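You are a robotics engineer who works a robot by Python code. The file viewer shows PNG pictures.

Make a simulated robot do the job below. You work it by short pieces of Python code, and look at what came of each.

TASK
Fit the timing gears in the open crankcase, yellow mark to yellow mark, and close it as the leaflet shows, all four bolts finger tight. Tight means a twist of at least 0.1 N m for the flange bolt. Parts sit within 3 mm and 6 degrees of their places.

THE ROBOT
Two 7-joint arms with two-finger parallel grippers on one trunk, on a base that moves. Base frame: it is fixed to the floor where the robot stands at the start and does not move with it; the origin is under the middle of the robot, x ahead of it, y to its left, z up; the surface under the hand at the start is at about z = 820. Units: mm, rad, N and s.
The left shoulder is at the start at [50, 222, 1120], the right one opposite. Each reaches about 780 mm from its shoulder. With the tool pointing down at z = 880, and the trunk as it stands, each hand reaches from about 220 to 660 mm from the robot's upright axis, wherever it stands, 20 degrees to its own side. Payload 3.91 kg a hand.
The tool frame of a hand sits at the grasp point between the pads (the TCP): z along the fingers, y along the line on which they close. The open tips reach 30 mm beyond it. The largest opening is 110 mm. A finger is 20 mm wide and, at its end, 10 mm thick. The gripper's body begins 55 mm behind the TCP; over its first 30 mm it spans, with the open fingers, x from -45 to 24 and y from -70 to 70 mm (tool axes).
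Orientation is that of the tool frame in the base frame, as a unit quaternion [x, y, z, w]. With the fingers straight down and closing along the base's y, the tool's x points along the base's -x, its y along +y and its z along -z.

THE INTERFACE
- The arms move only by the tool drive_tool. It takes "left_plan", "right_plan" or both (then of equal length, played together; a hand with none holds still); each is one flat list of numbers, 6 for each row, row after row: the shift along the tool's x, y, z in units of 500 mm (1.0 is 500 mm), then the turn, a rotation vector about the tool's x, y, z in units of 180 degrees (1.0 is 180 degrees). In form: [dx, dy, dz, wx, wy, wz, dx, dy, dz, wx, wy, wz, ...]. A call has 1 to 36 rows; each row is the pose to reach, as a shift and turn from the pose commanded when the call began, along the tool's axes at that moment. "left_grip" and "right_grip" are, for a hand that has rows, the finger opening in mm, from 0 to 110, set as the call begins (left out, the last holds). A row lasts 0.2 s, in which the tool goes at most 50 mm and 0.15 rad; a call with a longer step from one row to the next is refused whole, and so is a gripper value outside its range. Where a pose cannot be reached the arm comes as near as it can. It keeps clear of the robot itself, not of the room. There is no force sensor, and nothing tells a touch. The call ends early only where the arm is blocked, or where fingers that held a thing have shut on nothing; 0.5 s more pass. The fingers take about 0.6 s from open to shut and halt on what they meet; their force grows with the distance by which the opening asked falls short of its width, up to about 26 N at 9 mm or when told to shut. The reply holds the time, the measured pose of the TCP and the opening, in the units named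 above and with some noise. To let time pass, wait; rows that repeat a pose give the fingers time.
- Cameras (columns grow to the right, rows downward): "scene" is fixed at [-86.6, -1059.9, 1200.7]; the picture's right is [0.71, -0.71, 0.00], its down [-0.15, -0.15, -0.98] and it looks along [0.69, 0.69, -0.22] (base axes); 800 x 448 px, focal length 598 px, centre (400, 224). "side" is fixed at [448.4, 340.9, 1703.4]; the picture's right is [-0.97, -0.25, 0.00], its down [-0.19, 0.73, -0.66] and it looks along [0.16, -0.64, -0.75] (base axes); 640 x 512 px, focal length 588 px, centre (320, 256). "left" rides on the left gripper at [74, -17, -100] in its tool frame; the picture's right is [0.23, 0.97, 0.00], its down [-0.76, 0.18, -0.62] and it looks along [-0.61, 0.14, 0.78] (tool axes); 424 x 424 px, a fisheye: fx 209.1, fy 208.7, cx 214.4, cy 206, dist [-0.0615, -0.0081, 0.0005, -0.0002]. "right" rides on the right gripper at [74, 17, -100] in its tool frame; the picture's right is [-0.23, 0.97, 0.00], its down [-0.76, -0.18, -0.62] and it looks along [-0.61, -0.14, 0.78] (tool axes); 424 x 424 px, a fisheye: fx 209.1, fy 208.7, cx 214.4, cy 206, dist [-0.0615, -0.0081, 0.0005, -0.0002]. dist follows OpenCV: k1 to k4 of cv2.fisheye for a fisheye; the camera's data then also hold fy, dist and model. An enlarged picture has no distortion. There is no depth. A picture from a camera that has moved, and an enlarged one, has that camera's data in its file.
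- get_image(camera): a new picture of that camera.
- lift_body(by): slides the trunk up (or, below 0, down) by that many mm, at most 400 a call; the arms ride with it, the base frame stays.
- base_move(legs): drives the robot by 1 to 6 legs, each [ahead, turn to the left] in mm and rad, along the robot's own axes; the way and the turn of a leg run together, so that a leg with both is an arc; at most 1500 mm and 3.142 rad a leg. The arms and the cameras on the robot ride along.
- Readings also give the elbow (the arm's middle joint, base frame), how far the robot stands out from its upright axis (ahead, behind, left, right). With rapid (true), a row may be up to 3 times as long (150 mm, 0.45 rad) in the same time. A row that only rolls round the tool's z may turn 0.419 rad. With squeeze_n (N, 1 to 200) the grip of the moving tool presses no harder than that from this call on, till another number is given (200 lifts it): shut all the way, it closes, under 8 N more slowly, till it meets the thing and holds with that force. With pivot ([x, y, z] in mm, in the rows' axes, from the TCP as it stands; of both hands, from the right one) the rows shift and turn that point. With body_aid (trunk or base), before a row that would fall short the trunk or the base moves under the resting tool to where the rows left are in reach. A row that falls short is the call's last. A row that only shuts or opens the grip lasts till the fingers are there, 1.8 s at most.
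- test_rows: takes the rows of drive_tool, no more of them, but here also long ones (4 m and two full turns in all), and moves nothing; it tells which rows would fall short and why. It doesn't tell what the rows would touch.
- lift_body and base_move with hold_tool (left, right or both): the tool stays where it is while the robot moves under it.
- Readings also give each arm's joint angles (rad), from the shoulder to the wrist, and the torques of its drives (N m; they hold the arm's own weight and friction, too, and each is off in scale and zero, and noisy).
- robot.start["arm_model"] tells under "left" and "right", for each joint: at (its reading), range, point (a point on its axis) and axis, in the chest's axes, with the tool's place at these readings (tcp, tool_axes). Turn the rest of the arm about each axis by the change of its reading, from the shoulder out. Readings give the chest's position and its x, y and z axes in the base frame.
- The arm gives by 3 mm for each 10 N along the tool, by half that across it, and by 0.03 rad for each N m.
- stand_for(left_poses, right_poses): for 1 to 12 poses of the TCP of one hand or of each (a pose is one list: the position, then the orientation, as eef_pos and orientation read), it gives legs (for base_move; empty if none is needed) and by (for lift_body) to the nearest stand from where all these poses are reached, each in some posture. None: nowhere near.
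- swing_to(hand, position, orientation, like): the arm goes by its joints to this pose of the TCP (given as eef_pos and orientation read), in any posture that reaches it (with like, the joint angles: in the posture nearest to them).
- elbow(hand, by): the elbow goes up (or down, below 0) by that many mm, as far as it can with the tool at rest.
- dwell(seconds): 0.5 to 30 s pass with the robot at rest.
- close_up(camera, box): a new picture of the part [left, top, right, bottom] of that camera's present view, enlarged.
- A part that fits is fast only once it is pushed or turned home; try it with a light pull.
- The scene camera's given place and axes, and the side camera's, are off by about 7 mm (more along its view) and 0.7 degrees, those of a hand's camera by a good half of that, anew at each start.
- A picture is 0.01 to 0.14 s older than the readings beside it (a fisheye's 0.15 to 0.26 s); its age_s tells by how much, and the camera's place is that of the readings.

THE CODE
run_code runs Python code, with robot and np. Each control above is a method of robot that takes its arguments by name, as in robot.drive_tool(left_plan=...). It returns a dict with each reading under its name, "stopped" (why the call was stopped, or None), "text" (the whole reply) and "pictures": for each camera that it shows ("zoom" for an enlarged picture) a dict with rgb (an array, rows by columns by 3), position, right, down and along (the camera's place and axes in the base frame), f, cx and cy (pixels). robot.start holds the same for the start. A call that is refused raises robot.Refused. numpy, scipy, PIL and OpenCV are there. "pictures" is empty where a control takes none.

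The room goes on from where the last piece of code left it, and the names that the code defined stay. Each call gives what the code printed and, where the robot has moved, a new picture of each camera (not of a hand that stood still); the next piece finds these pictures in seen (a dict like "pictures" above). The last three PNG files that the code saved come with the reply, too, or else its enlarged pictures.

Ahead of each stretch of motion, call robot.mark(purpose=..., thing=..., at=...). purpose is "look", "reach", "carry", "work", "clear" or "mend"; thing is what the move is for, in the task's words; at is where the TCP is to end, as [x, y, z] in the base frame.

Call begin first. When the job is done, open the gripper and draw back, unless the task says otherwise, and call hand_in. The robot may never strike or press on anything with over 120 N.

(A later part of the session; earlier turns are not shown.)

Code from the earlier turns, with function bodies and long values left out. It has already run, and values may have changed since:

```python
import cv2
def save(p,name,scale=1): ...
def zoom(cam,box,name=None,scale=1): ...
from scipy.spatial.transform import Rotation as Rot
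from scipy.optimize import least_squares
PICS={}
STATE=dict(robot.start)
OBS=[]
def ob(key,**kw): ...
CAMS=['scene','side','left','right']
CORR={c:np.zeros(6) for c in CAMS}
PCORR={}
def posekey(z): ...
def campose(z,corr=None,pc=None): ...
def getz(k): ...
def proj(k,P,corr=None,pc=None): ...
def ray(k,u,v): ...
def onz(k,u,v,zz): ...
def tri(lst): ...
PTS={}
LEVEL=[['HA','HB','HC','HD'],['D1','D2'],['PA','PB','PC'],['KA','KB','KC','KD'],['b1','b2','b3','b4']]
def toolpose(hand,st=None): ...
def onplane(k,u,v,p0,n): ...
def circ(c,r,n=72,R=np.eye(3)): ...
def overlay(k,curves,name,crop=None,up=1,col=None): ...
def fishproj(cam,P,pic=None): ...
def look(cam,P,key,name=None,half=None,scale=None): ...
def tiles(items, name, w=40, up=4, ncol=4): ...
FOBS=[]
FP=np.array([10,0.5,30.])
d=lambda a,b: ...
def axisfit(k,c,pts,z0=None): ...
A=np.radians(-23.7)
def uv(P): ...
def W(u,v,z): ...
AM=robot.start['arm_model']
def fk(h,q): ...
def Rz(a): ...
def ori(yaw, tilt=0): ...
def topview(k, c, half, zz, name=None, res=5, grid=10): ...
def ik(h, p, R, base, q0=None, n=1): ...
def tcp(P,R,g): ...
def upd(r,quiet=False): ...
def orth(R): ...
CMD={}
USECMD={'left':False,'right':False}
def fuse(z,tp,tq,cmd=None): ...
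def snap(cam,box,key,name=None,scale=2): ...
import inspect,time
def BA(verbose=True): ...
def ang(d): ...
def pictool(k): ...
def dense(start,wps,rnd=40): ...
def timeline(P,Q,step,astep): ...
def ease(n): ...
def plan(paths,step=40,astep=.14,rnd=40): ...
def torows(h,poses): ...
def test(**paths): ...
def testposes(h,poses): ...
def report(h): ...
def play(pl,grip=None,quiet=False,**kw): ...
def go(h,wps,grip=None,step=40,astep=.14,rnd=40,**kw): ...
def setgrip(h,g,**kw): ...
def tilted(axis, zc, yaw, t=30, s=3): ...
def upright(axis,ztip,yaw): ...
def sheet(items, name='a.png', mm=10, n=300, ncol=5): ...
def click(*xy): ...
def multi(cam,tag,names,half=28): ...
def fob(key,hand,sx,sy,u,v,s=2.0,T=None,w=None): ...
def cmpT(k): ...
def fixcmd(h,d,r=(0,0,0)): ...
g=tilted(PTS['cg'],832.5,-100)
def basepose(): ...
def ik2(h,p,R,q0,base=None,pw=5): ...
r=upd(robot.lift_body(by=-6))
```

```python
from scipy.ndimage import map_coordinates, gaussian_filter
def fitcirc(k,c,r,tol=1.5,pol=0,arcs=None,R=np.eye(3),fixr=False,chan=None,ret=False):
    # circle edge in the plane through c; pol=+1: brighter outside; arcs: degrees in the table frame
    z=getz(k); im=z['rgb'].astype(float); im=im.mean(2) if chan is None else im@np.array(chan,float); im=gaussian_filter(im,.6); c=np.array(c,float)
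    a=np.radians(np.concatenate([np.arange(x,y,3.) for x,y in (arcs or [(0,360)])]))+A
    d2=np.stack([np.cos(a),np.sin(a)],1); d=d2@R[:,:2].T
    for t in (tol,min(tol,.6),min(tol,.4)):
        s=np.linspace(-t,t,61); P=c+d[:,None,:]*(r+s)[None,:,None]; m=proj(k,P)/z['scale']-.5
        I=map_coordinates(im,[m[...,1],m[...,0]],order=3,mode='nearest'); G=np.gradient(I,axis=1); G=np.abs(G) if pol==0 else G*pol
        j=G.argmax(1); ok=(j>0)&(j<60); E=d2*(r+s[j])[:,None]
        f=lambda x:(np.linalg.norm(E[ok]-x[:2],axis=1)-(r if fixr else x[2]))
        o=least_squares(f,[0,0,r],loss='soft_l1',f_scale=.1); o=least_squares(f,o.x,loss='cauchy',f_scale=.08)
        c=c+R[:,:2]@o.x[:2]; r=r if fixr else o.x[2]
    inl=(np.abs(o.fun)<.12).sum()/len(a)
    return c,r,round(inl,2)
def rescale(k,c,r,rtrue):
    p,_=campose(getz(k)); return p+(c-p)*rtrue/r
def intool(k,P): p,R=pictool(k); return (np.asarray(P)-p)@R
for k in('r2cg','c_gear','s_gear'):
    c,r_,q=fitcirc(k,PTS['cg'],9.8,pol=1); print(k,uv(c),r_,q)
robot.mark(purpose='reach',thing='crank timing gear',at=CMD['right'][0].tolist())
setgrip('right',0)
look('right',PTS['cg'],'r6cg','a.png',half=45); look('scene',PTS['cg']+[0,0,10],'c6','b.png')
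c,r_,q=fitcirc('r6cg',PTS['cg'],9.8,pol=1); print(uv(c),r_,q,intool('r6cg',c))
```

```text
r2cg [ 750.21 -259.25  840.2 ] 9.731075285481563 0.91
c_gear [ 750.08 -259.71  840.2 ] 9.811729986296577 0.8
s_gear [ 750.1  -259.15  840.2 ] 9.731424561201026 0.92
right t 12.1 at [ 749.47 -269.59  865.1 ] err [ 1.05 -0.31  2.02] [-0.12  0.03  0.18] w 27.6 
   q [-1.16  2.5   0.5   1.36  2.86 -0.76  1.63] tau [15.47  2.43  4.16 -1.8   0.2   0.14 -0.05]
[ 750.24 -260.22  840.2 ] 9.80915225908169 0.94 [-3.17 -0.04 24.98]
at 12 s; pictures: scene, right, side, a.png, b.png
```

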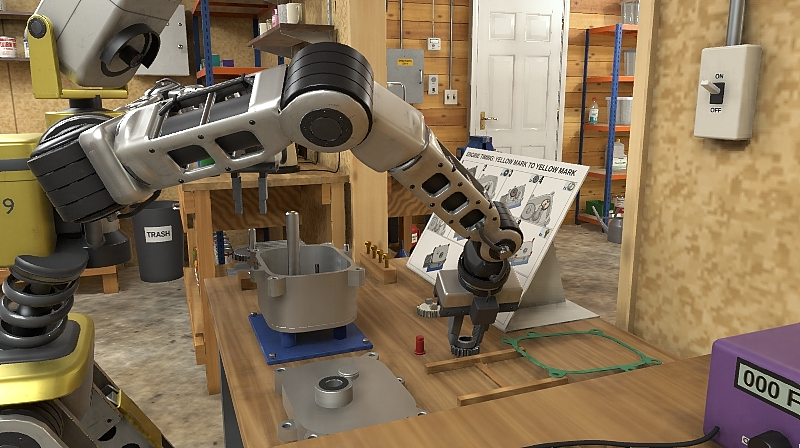

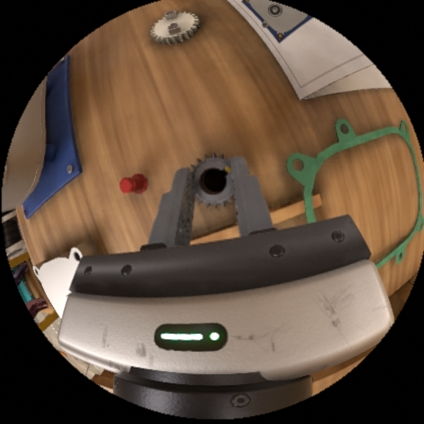

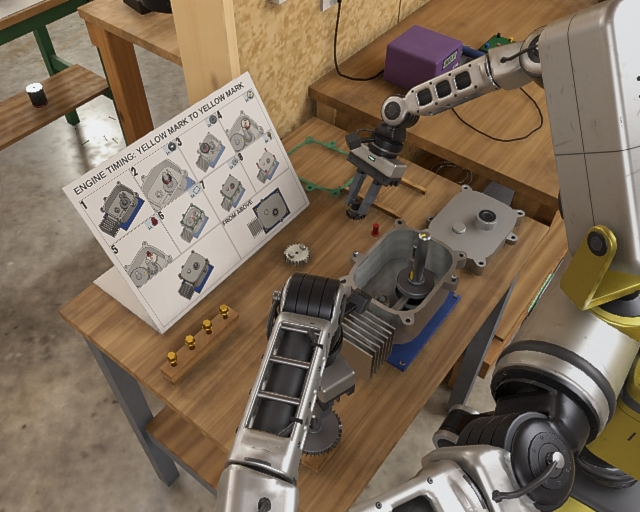

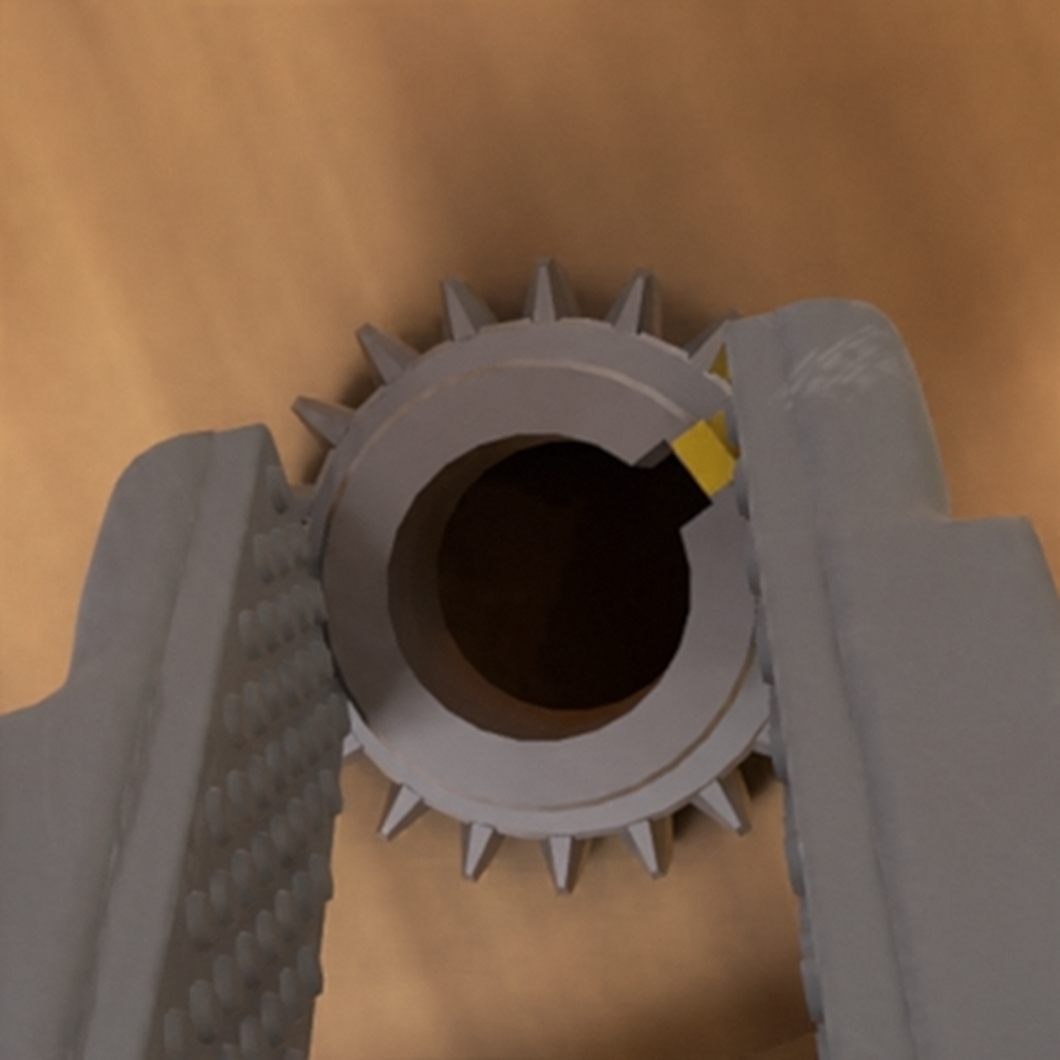

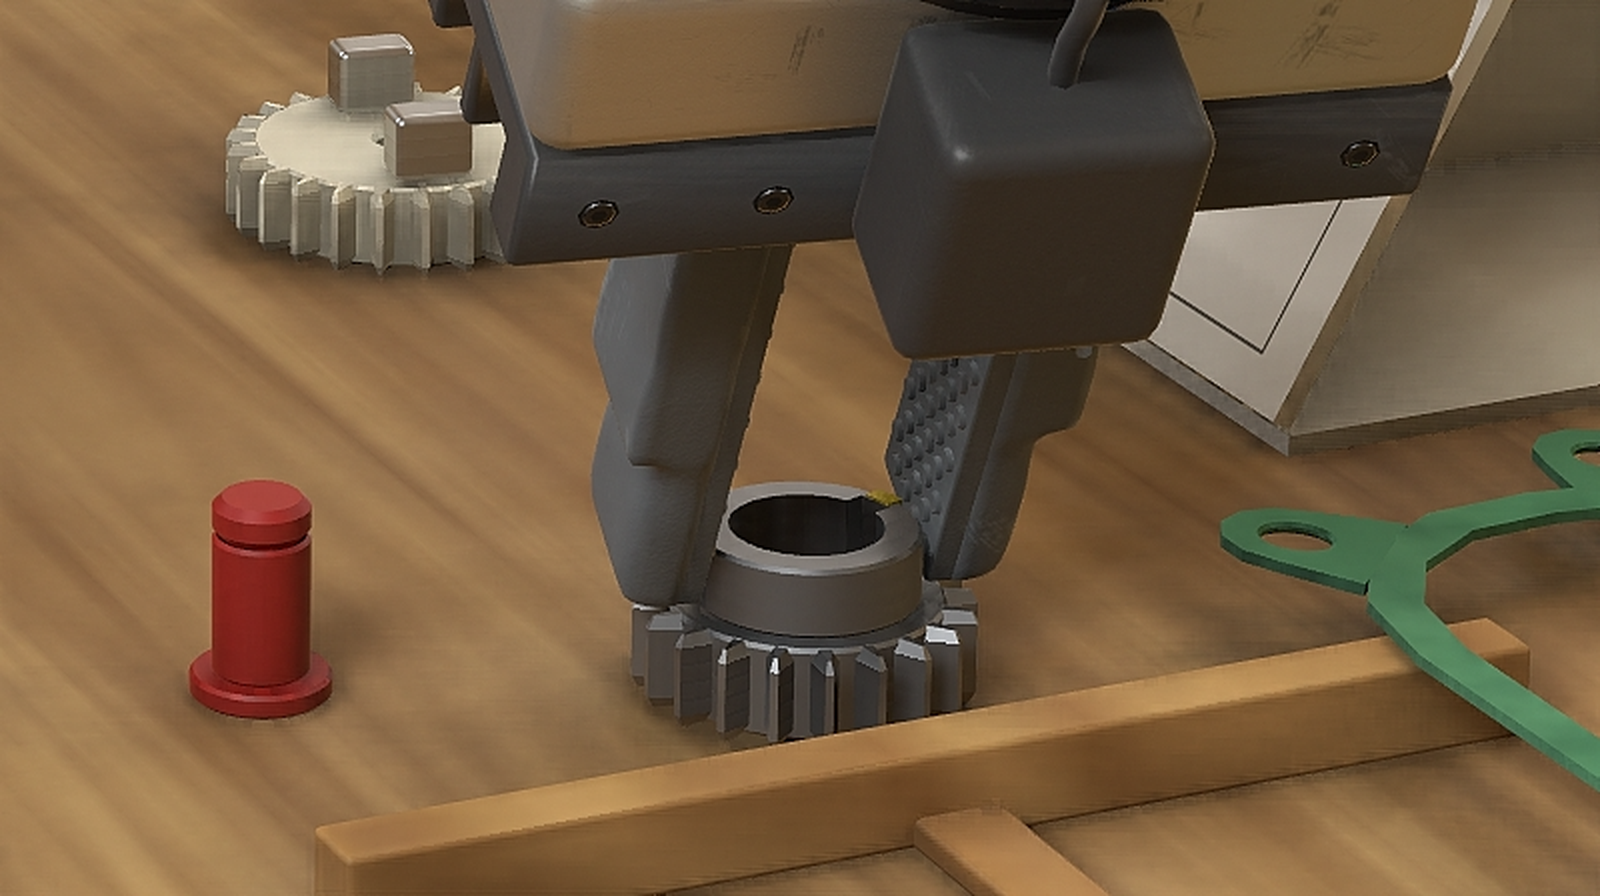

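```python
def safego(h,wps,grip=None,step=40,astep=.14,rnd=40,**kw):
    pl=plan({h:wps},step,astep,rnd); t=robot.test_rows(**{h+'_plan':torows(h,pl[h][:36])})['text']
    if 'every row' not in t: raise RuntimeError(t)
    r=play(pl,None if grip is None else {h:grip},**kw)
    if r.get('stopped') or 'short' in r['text']: raise RuntimeError('fell short')
    return r
def hold(P,R,gt): return np.asarray(P,float)-R@gt,R
gt=intool('r6cg',c)
over=hold(PTS['crank']+[0,0,21+10],ori(-60,30),gt)
robot.mark(purpose='carry',thing='crank timing gear',at=(over[0]-[0,0,116]).tolist())
safego('right',[(CMD['right'][0]+[0,0,70],CMD['right'][1]),hold(W(610,-165,1070),ori(-70,30),gt),over],step=35)
look('right',PTS['crank']+[0,0,31],'r7cg','a.png',half=45); look('scene',PTS['crank']+[0,0,10],'c7','b.png'); look('side',PTS['crank']+[0,0,10],'s7','c.png');
```

```text
right t 15.2 at [ 530.6  -121.03 1079.5 ] err [-0.82  0.82  1.12] [-0.05 -0.56 -0.13] w 27.6 
   q [-0.76  2.36  1.09  2.05  2.57 -1.17  2.05] tau [10.39  2.62  4.9  -2.51  0.39  0.25 -0.05]
at 15 s; pictures: scene, right, side, a.png, b.png, c.png
```

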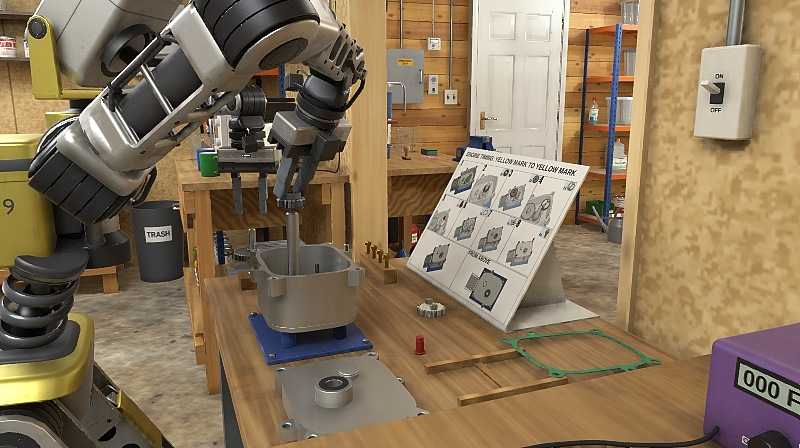

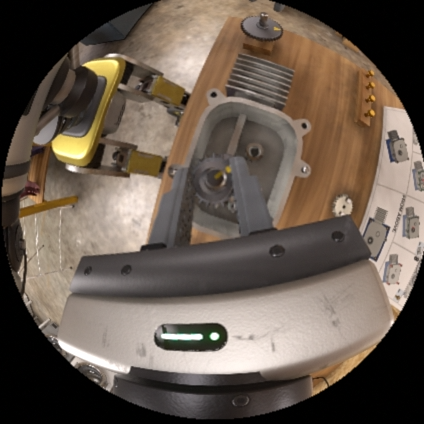

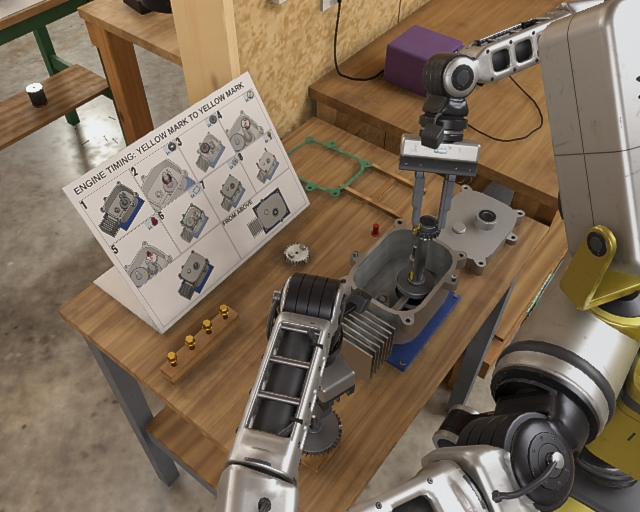

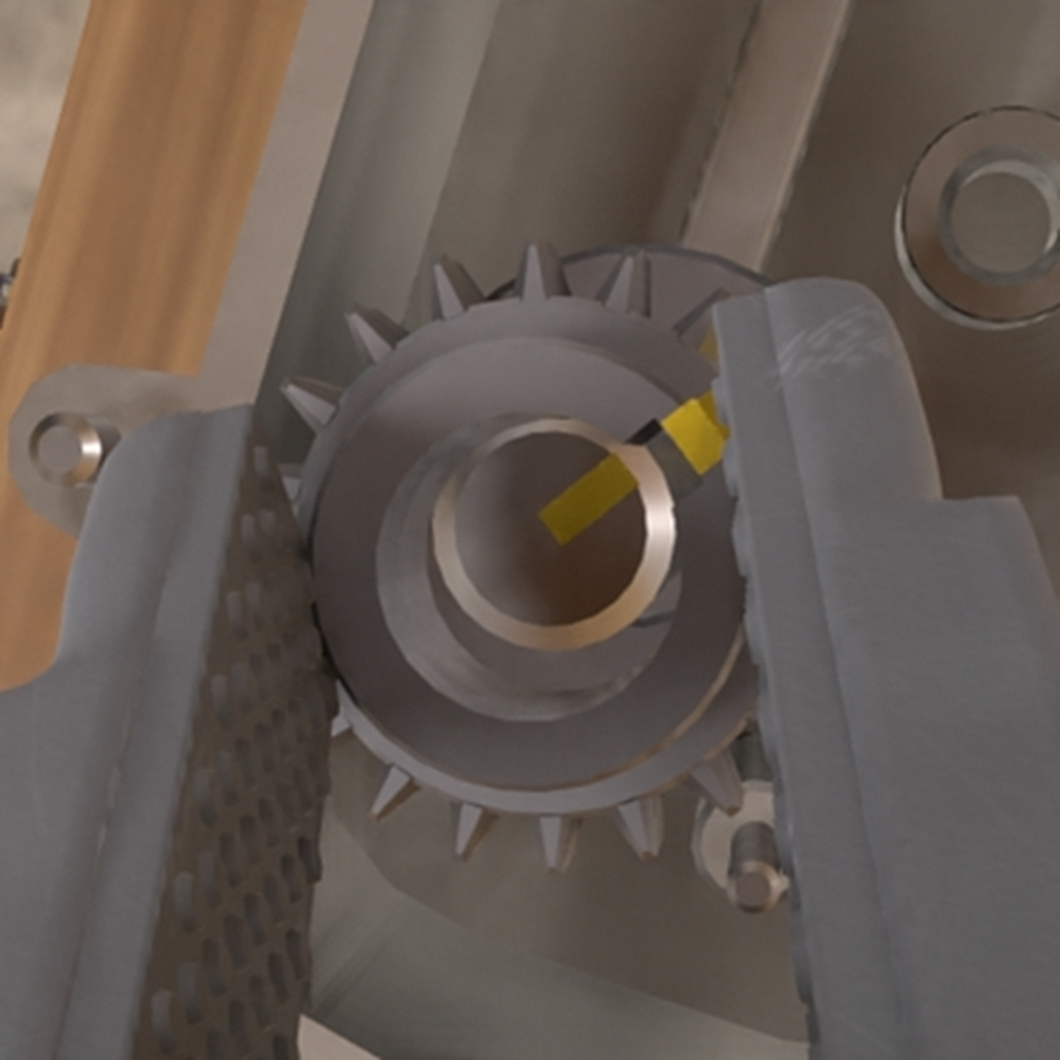

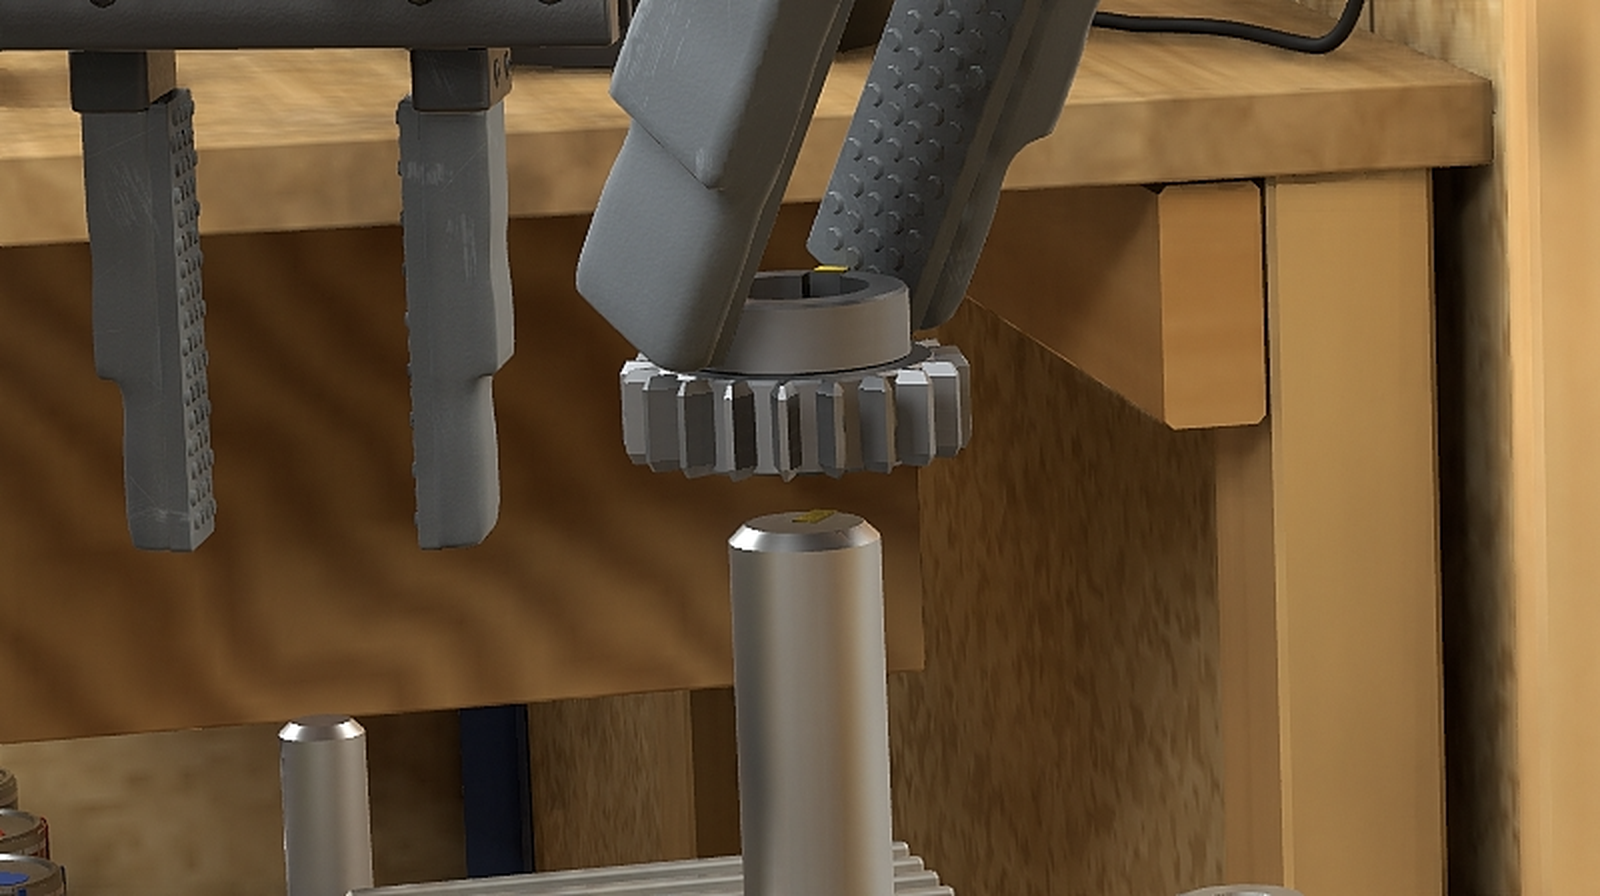

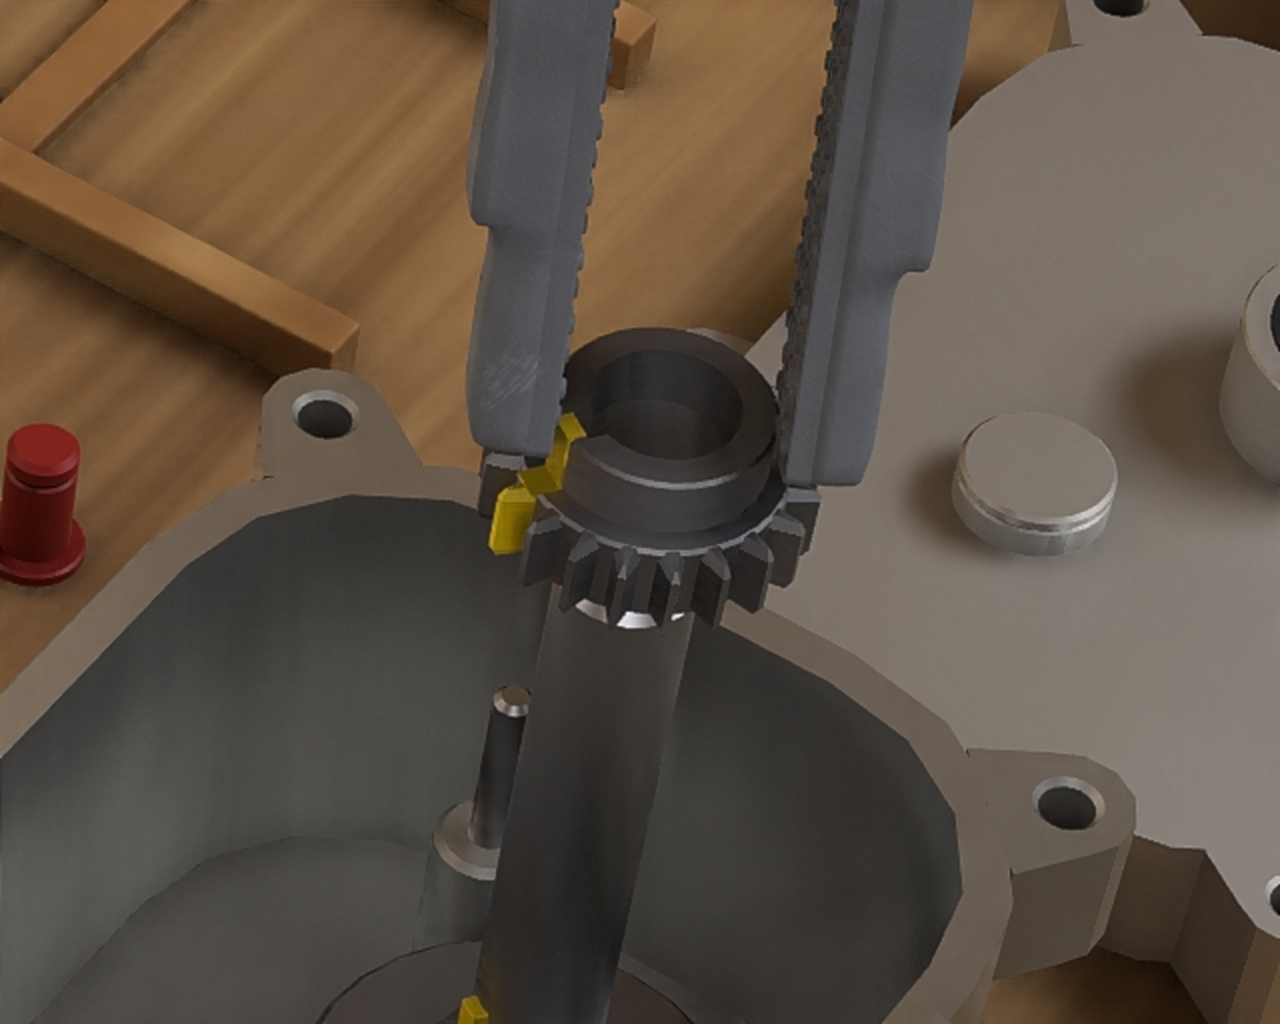

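```python
ob('r7cg',crank=(550,529),bore=(1006,214),gov=(752,889),D2=(60,449))
it=multi('right','r7',['HC','HD','D1','gg','camtop','b1','b2','b4']); sheet(it,ncol=4)
```

```text
at 15 s; pictures: a.png
```

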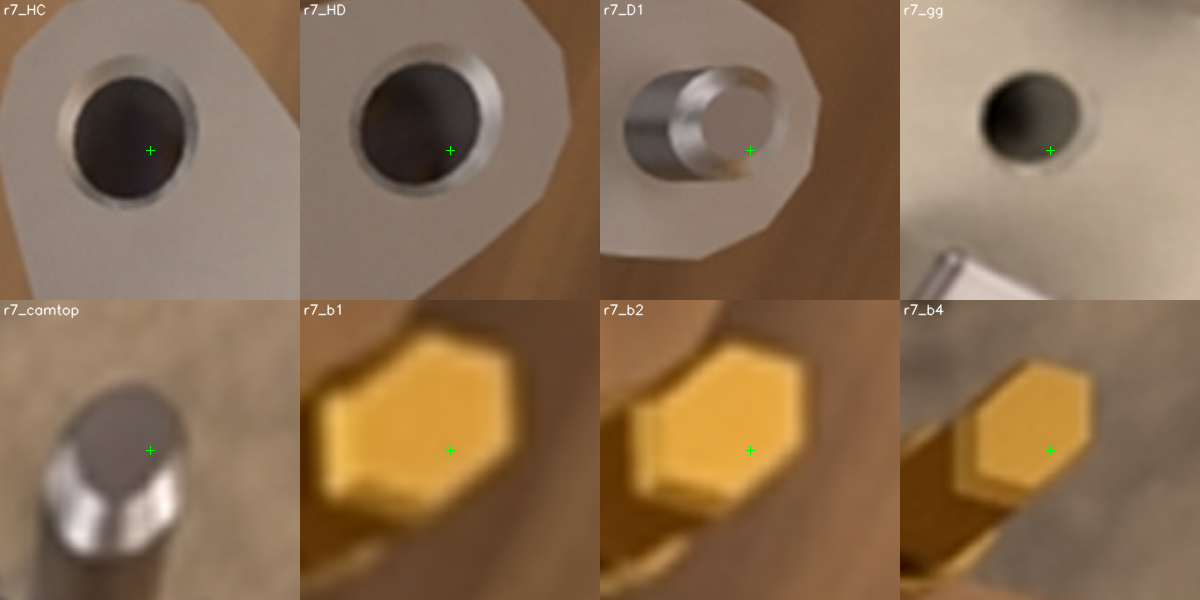

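```python
click((128,132),(427,120),(738,123),(1037,117),(129,441),(434,420),(735,420),(1034,426))
BA(['HA','HC','D1','D2','crank','red','gg','camtop','cammark','b1','gov','bore']); cmpT('r7cg')
p,R=pictool('r7cg'); cg0=p+R@gt
c1,r1,q1=fitcirc('r7cg',cg0,9.8,tol=.8); c2,r2,q2=fitcirc('r7cg',PTS['crank'],7.55,tol=.6)
print('gear',uv(cg0),uv(c1),r1,q1,'shaft',uv(c2),r2,q2)
print('side',fitcirc('s7',cg0,9.8,tol=1.2)[1:],uv(fitcirc('s7',cg0,9.8,tol=1.2)[0]))
zt=cg0[2]-10.5
for a,b in [((538,244),(555,872)),((444,256),(649,858)),((349,308),(737,808)),((634,252),(460,857))]:
    t1=uv(onz('r7cg',*a,zt)); t2=uv(onz('r7cg',*b,zt)); print((ang(t1-t2)-47)%18+47,(t1+t2)/2)
print('mark',ang(uv(onz('r7cg',693,436,cg0[2]))-uv(c1)),'line',ang(uv(onz('r7cg',628,469,c2[2]))-uv(c2)),'bore',ang(uv(PTS['bore']-PTS['crank'])))
up_t=pictool('r6cg')[1].T@[0,0,1]; print('gear axis',np.degrees(uv(R@up_t)))
```

```text
scene [ 3.88  6.66 -0.39] [0.62 0.24 0.21] +- [0.8  0.91 0.83] [0.05 0.05 0.04]
side [3.5  2.63 0.91] [-0.19  0.29 -0.12] +- [1.01 0.98 1.09] [0.05 0.06 0.05]
left [1.68 1.15 1.06] [-0.22  0.57  0.07] +- [0.18 0.37 0.52] [0.07 0.06 0.04]
right [ 0.7   1.54 -0.75] [0.12 0.49 0.05] +- [0.16 0.36 0.51] [0.06 0.05 0.04]
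FP [ 9.81  0.91 29.51] [0.05 0.12 0.5 ] fres max 3.2 pc max [1.18 1.23 0.87 0.7  0.59 3.78]
D1 [624.25 -69.31 955.38] [0.31 0.3  0.56]
D2 [ 467.23 -125.87  955.38] [0.29 0.3  0.56]
HA [ 608.67 -183.11  944.53] [0.33 0.34 0.54]
HC [482.78 -12.14 944.51] [0.29 0.31 0.54]
b1 [765.61 118.52 878.89] [0.48 0.4  0.61]
bore [559.59 -62.49 884.  ] [0.32 0.32 0.77]
cammark [542.09 204.78 892.08] [0.41 0.41 0.71]
camtop [504.9  197.91 937.67] [0.37 0.39 0.62]
crank [ 526.27 -113.28 1024.53] [0.26 0.28 0.56]
gg [773.4  -88.18 830.95] [0.4  0.36 0.58]
gov [ 554.36 -147.92  949.29] [0.28 0.3  0.58]
red [ 686.56 -236.16  845.16] [0.34 0.32 0.55]
res ('l0case', 'D2') [-3.5   2.13]
res ('l0case', 'D1') [-2.36  4.34]
res ('l0cam', 'cammark') [ 1.24 -4.55]
res ('l1case', 'D1') [0.53 4.17]
cost 106.6 178
r7cg pic-cmd [ 1.27 -0.91 -0.09] [ 0.01 -0.49 -0.2 ] read-cmd [-0.25 -0.11 -0.14]
gear [ 528.01 -114.32 1055.04] [ 528.1  -114.37 1055.04] 9.873272850614464 0.81 shaft [ 526.27 -113.25 1024.53] 7.458153180744631 0.97
side (np.float64(10.495487098956955), np.float64(0.21)) [ 528.63 -114.85 1055.04]
55.98684041189337 [ 528.37 -114.5  1044.54]
55.440461234401994 [ 528.41 -114.29 1044.54]
56.60814608629599 [ 528.15 -114.26 1044.54]
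56.216894986711225 [ 528.19 -114.36 1044.54]
mark 56.97954561643838 line 56.11865474856516 bore 56.73424430352375
gear axis [-0.37 -0.05 57.29]
at 15 s; pictures: none, as the robot has not moved
```

```python
STALE={posekey(PICS[k]):s for k,s in[('r2cg',4),('l2cam',4),('r7cg',5),('l1case',2),('r1case',2)]}
src=inspect.getsource(BA) if False else None
def BA(verbose=True):
    names=sorted({o[1] for o in OBS})
    names=[n for n in names if len({posekey(PICS[o[0]]) for o in OBS if o[1]==n})>=2]
    obs=[o for o in OBS if o[1] in names]
    keys=sorted({o[0] for o in obs})
    pk=sorted({posekey(PICS[k]) for k in keys if PICS[k]['cam'] in('left','right')})
    P0=np.array([tri([(o[0],o[2],o[3]) for o in obs if o[1]==n]) for n in names])
    x0=np.concatenate([np.concatenate([CORR[c] for c in CAMS]),np.concatenate([PCORR.get(k,np.zeros(6)) for k in pk]),P0.ravel(),FP])
    grp={k:([names.index(o[1]) for o in obs if o[0]==k],np.array([o[2:4] for o in obs if o[0]==k]),np.array([o[4] for o in obs if o[0]==k])) for k in keys}
    def unpack(x):
        return {c:x[6*i:6*i+6] for i,c in enumerate(CAMS)},{k:x[24+6*i:30+6*i] for i,k in enumerate(pk)},x[24+6*len(pk):-3].reshape(-1,3)
    def fres(corr,fp):
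        return np.array([(proj(k,tp+tR@[sx*fp[0],sy*(w/2+fp[1]),fp[2]],corr,{})-(u,v))/(s if PICS[k]['cam']==h else 4*s) for k,h,sx,sy,u,v,tp,tR,w,s in FOBS])
    def f(x):
        corr,pc,P=unpack(x); r=[]
        for k in keys:
            i,uv_,s=grp[k]; r.append(((proj(k,P[i],corr,pc)-uv_)/s[:,None]).ravel())
        for c in CAMS:
            s=1 if c in('scene','side') else .55
            r.append(corr[c]/(np.array([4,4,8,.007,.007,.007])*s))
        for k in pk: r.append(pc[k]/np.array([.5,.5,.5,.001,.001,.001])/STALE.get(k,1))
        for L in LEVEL:
            zs=np.array([P[names.index(n),2] for n in L if n in names]); r.append((zs-zs.mean())/.1)
        r.append(fres(corr,x[-3:]).ravel()); r.append((x[-3:]-[10,.5,30])/[.5,1,.3])
        return np.concatenate(r)
    sc=np.concatenate([np.tile([1,1,1,.002,.002,.002],4+len(pk)),np.ones(P0.size+3)])
    s=least_squares(f,x0,x_scale=sc,loss='soft_l1',f_scale=2,max_nfev=10,ftol=1e-5)
    corr,pc,P=unpack(s.x); CORR.update(corr); PCORR.update(pc); PTS.update(dict(zip(names,P))); FP[:]=s.x[-3:]
    for c in CAMS: print(c,corr[c][:3],np.degrees(corr[c][3:]))
    if verbose: print({n:uv(p).round(2).tolist() for n,p in zip(names,P) if verbose is True or n in verbose})
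    for o in obs:
        e=proj(o[0],PTS[o[1]])-o[2:4]
        if np.linalg.norm(e)>3.5*o[4]: print('res',o[:2],e)
    print('cost',round(s.cost,1),len(obs),'FP',FP)
def settle(): upd(robot.dwell(seconds=.5))
USECMD.update(left=False,right=False)
settle(); report('right'); report('left')
look('right',PTS['crank']+[0,0,31],'r8cg','b.png',half=45); look('scene',PTS['crank']+[0,0,10],'c8')
it=multi('right','r8',['HC','HD','D1','gg','camtop','b1','b2','b4'])+multi('left','l8',['camtop','cammark','b1','b4']); sheet(it,ncol=4)
```

```text
right t 15.7 at [ 531.25 -121.51 1078.9 ] err [-0.18  0.34  0.52] [ 0.06 -0.59 -0.16] w 27.6 
   q [-0.76  2.36  1.09  2.05  2.57 -1.17  2.05] tau [10.61  3.58  5.01 -2.48  0.4   0.34 -0.01]
left t 15.7 at [505.29 195.6  998.6 ] err [-0.48 -0.99 -0.7 ] [ 0.01 -0.04 -0.14] w 35.4 
   q [ 2.14  1.16 -1.87  2.36  1.89 -1.57  2.4 ] tau [ 4.59 -2.79  5.27 -1.3  -0.03  0.14  0.11]
at 16 s; pictures: scene, side, b.png, a.png
```

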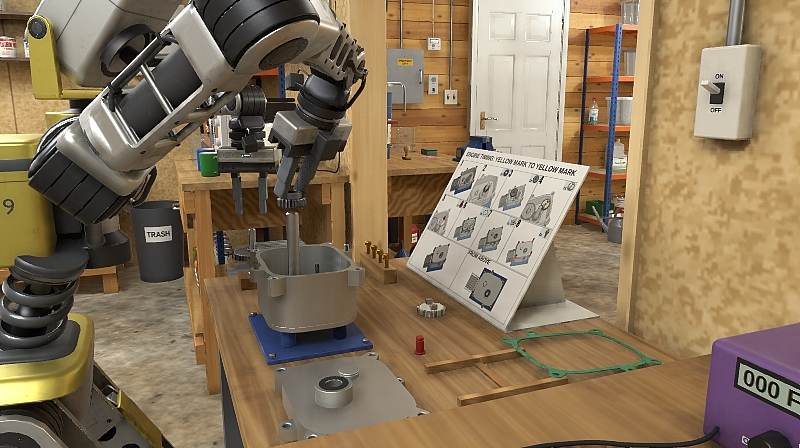

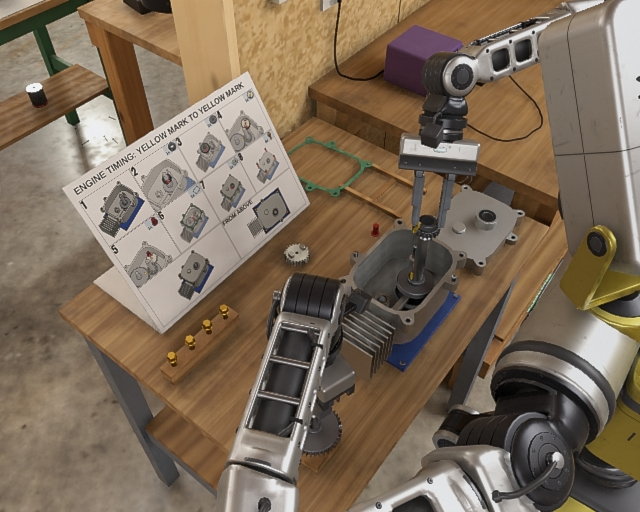

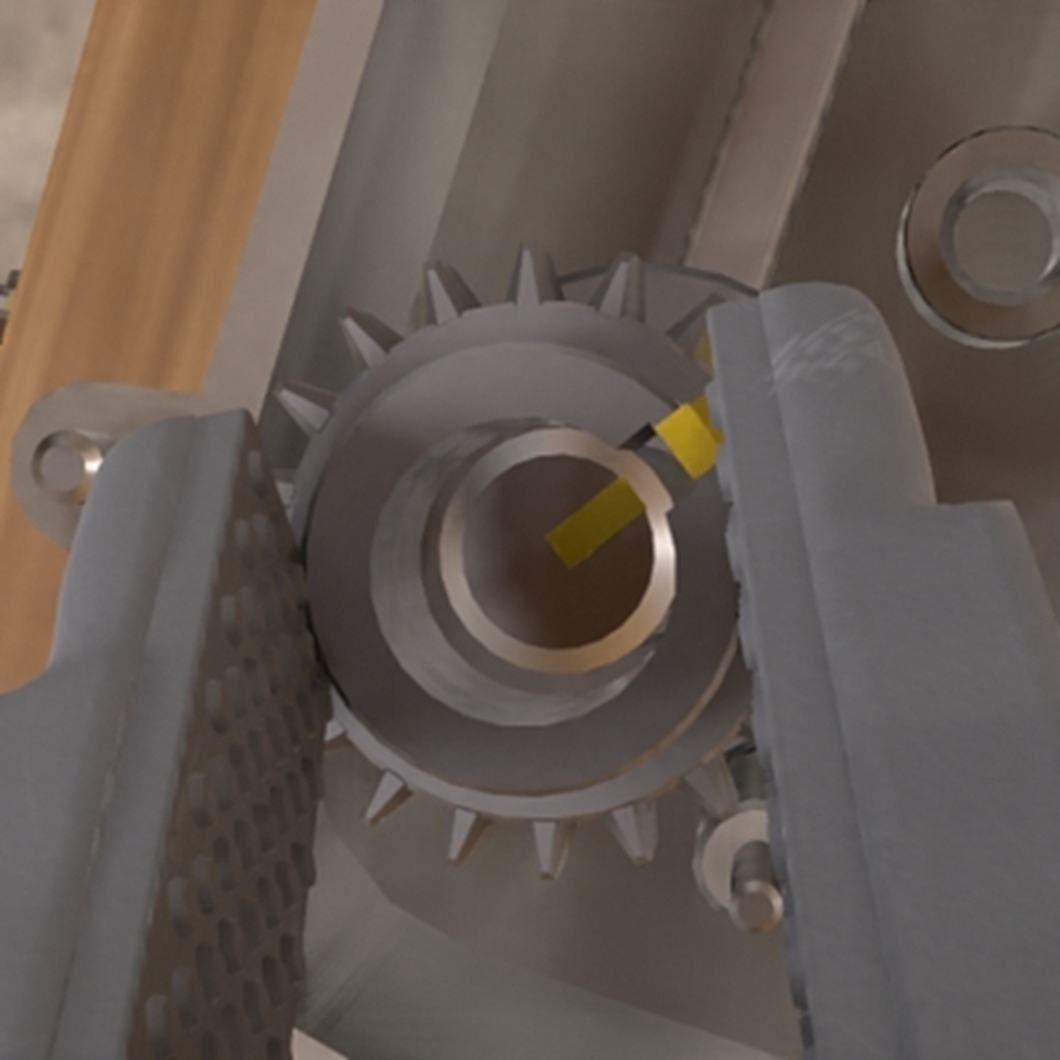

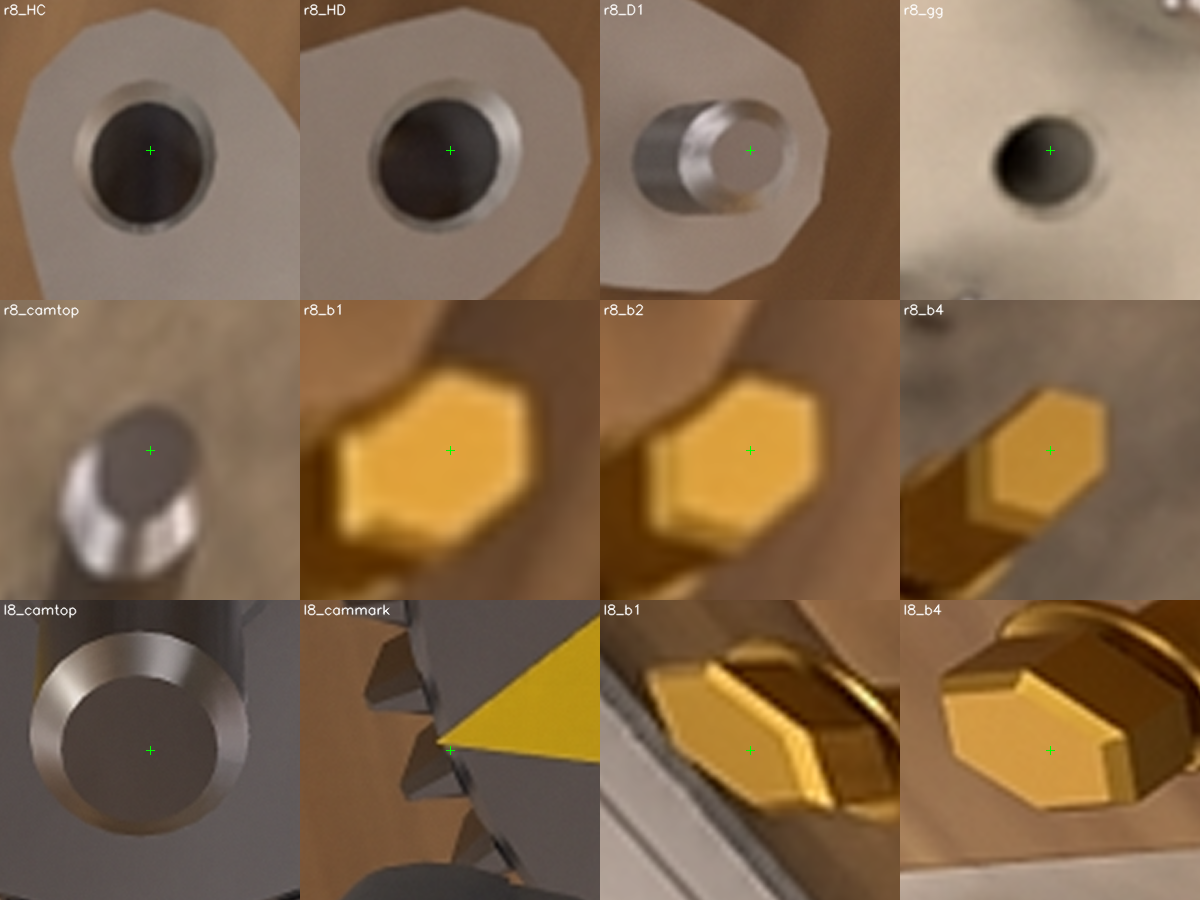

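```python
click((145,157),(445,156),(747,156),(1051,162),(149,461),(452,450),(750,450),(1049,452),(139,750),(436,742),(728,741),(1026,750))
ob('r8cg',crank=(556,551),bore=(1007,234),gov=(756,909),D2=(63,466))
BA(['HA','HC','D1','D2','crank','red','gg','camtop','cammark','b1','gov','bore']); cmpT('r8cg'); cmpT('l8_b1')
p,R=pictool('r8cg'); cg0=p+R@gt
c1,r1,q1=fitcirc('r8cg',cg0,9.8,tol=.8); c2,r2,q2=fitcirc('r8cg',PTS['crank'],7.55,tol=.6)
print('gear',uv(cg0),uv(c1),r1,q1,'shaft',uv(c2),r2,q2)
zt=cg0[2]-10.5
for a,b in [((529,246),(548,878)),((435,260),(641,863)),((342,313),(730,813)),((627,256),(453,863))]:
    t1=uv(onz('r8cg',*a,zt)); t2=uv(onz('r8cg',*b,zt)); print((ang(t1-t2)-47)%18+47,(t1+t2)/2)
print('line',ang(uv(onz('r8cg',634,492,c2[2]))-uv(c2)),'bore',ang(uv(PTS['bore']-PTS['crank'])),np.linalg.norm((PTS['bore']-PTS['crank'])[:2]))
up_t=pictool('r6cg')[1].T@[0,0,1]; print('gear axis',np.degrees(uv(R@up_t)))
print('shoulder top',axisfit('s_case',PTS['crank'],[(668,533),(808,540),(735,586),(690,572),(785,574)]))
```

```text
scene [ 3.03  6.66 -0.04] [0.61 0.29 0.2 ]
side [2.51 3.22 2.15] [-0.15  0.37 -0.1 ]
left [1.83 0.92 1.58] [-0.19  0.52  0.08]
right [ 0.97  1.33 -0.19] [0.15 0.4  0.06]
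{'D1': [624.26, -69.7, 955.23], 'D2': [467.24, -126.04, 955.24], 'HA': [608.58, -183.45, 944.37], 'HC': [482.93, -12.42, 944.34], 'b1': [765.59, 117.79, 878.66], 'bore': [559.53, -62.93, 883.86], 'cammark': [542.44, 204.12, 891.52], 'camtop': [505.27, 197.51, 937.37], 'crank': [526.29, -113.47, 1024.32], 'gg': [773.04, -88.87, 831.03], 'gov': [554.37, -148.23, 949.14], 'red': [686.25, -236.67, 845.23]}
cost 92.6 194 FP [ 9.8   0.84 29.94]
r8cg pic-cmd [ 0.08 -0.44 -0.14] [ 0.11 -0.48 -0.11] read-cmd [-0.45 -0.46 -0.14]
l8_b1 pic-cmd [ 0.22 -0.4  -0.06] [-0.02  0.06 -0.12] read-cmd [ 0.49 -0.53  0.64]
gear [ 526.81 -113.82 1055.  ] [ 526.87 -113.67 1055.  ] 9.827611628922991 0.84 shaft [ 526.4  -113.49 1024.32] 7.455802585375656 0.97
56.228933560115365 [ 526.97 -113.75 1044.5 ]
55.56842631468177 [ 526.98 -113.58 1044.5 ]
56.68346839840848 [ 526.83 -113.55 1044.5 ]
56.33626921149528 [ 526.88 -113.65 1044.5 ]
line 56.80642829699994 bore 56.664930819099965 60.48673823179125
gear axis [-0.36 -0.16 57.29]
shoulder top [918.5   14.01   0.58]
at 16 s; pictures: none, as the robot has not moved
```

```python
def rel(h,d,r=(0,0,0),piv=None,T=None):
    p,R=T or CMD[h]; Q=Rot.from_rotvec(np.radians(W(*r))).as_matrix(); c=p if piv is None else p+R@piv
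    return c+Q@(p-c)+W(*d),Q@R
T1=rel('right',(-.5,.15,-6),(-.1,.3,.3),gt); T2=rel('right',(0,0,-109.5),T=T1)
robot.mark(purpose='carry',thing='crank timing gear',at=T2[0].tolist())
poses=[T1]+[rel('right',(0,0,-d),T=T1) for d in (3,7,13,23,37,53,68,79,86,91,96,101,106,109,110.5)]
print(robot.test_rows(right_plan=torows('right',poses))['text'])
play({'right':poses})
look('right',PTS['crank']+[0,0,-85],'r9cg','a.png',half=70); look('side',PTS['crank']+[0,0,-85],'s9','c.png');
```

```text
every row is in reach
right t 19.0 at [ 531.23 -120.98  964.4 ] err [0.14 0.66 2.53] [ 0.01 -0.21  0.15] w 27.5 
   q [-0.97  2.39  0.93  2.14  2.35 -0.9   2.  ] tau [ 9.19  3.63  3.82 -1.11 -0.01  0.85 -0.14]
at 19 s; pictures: scene, right, side, a.png, c.png
```

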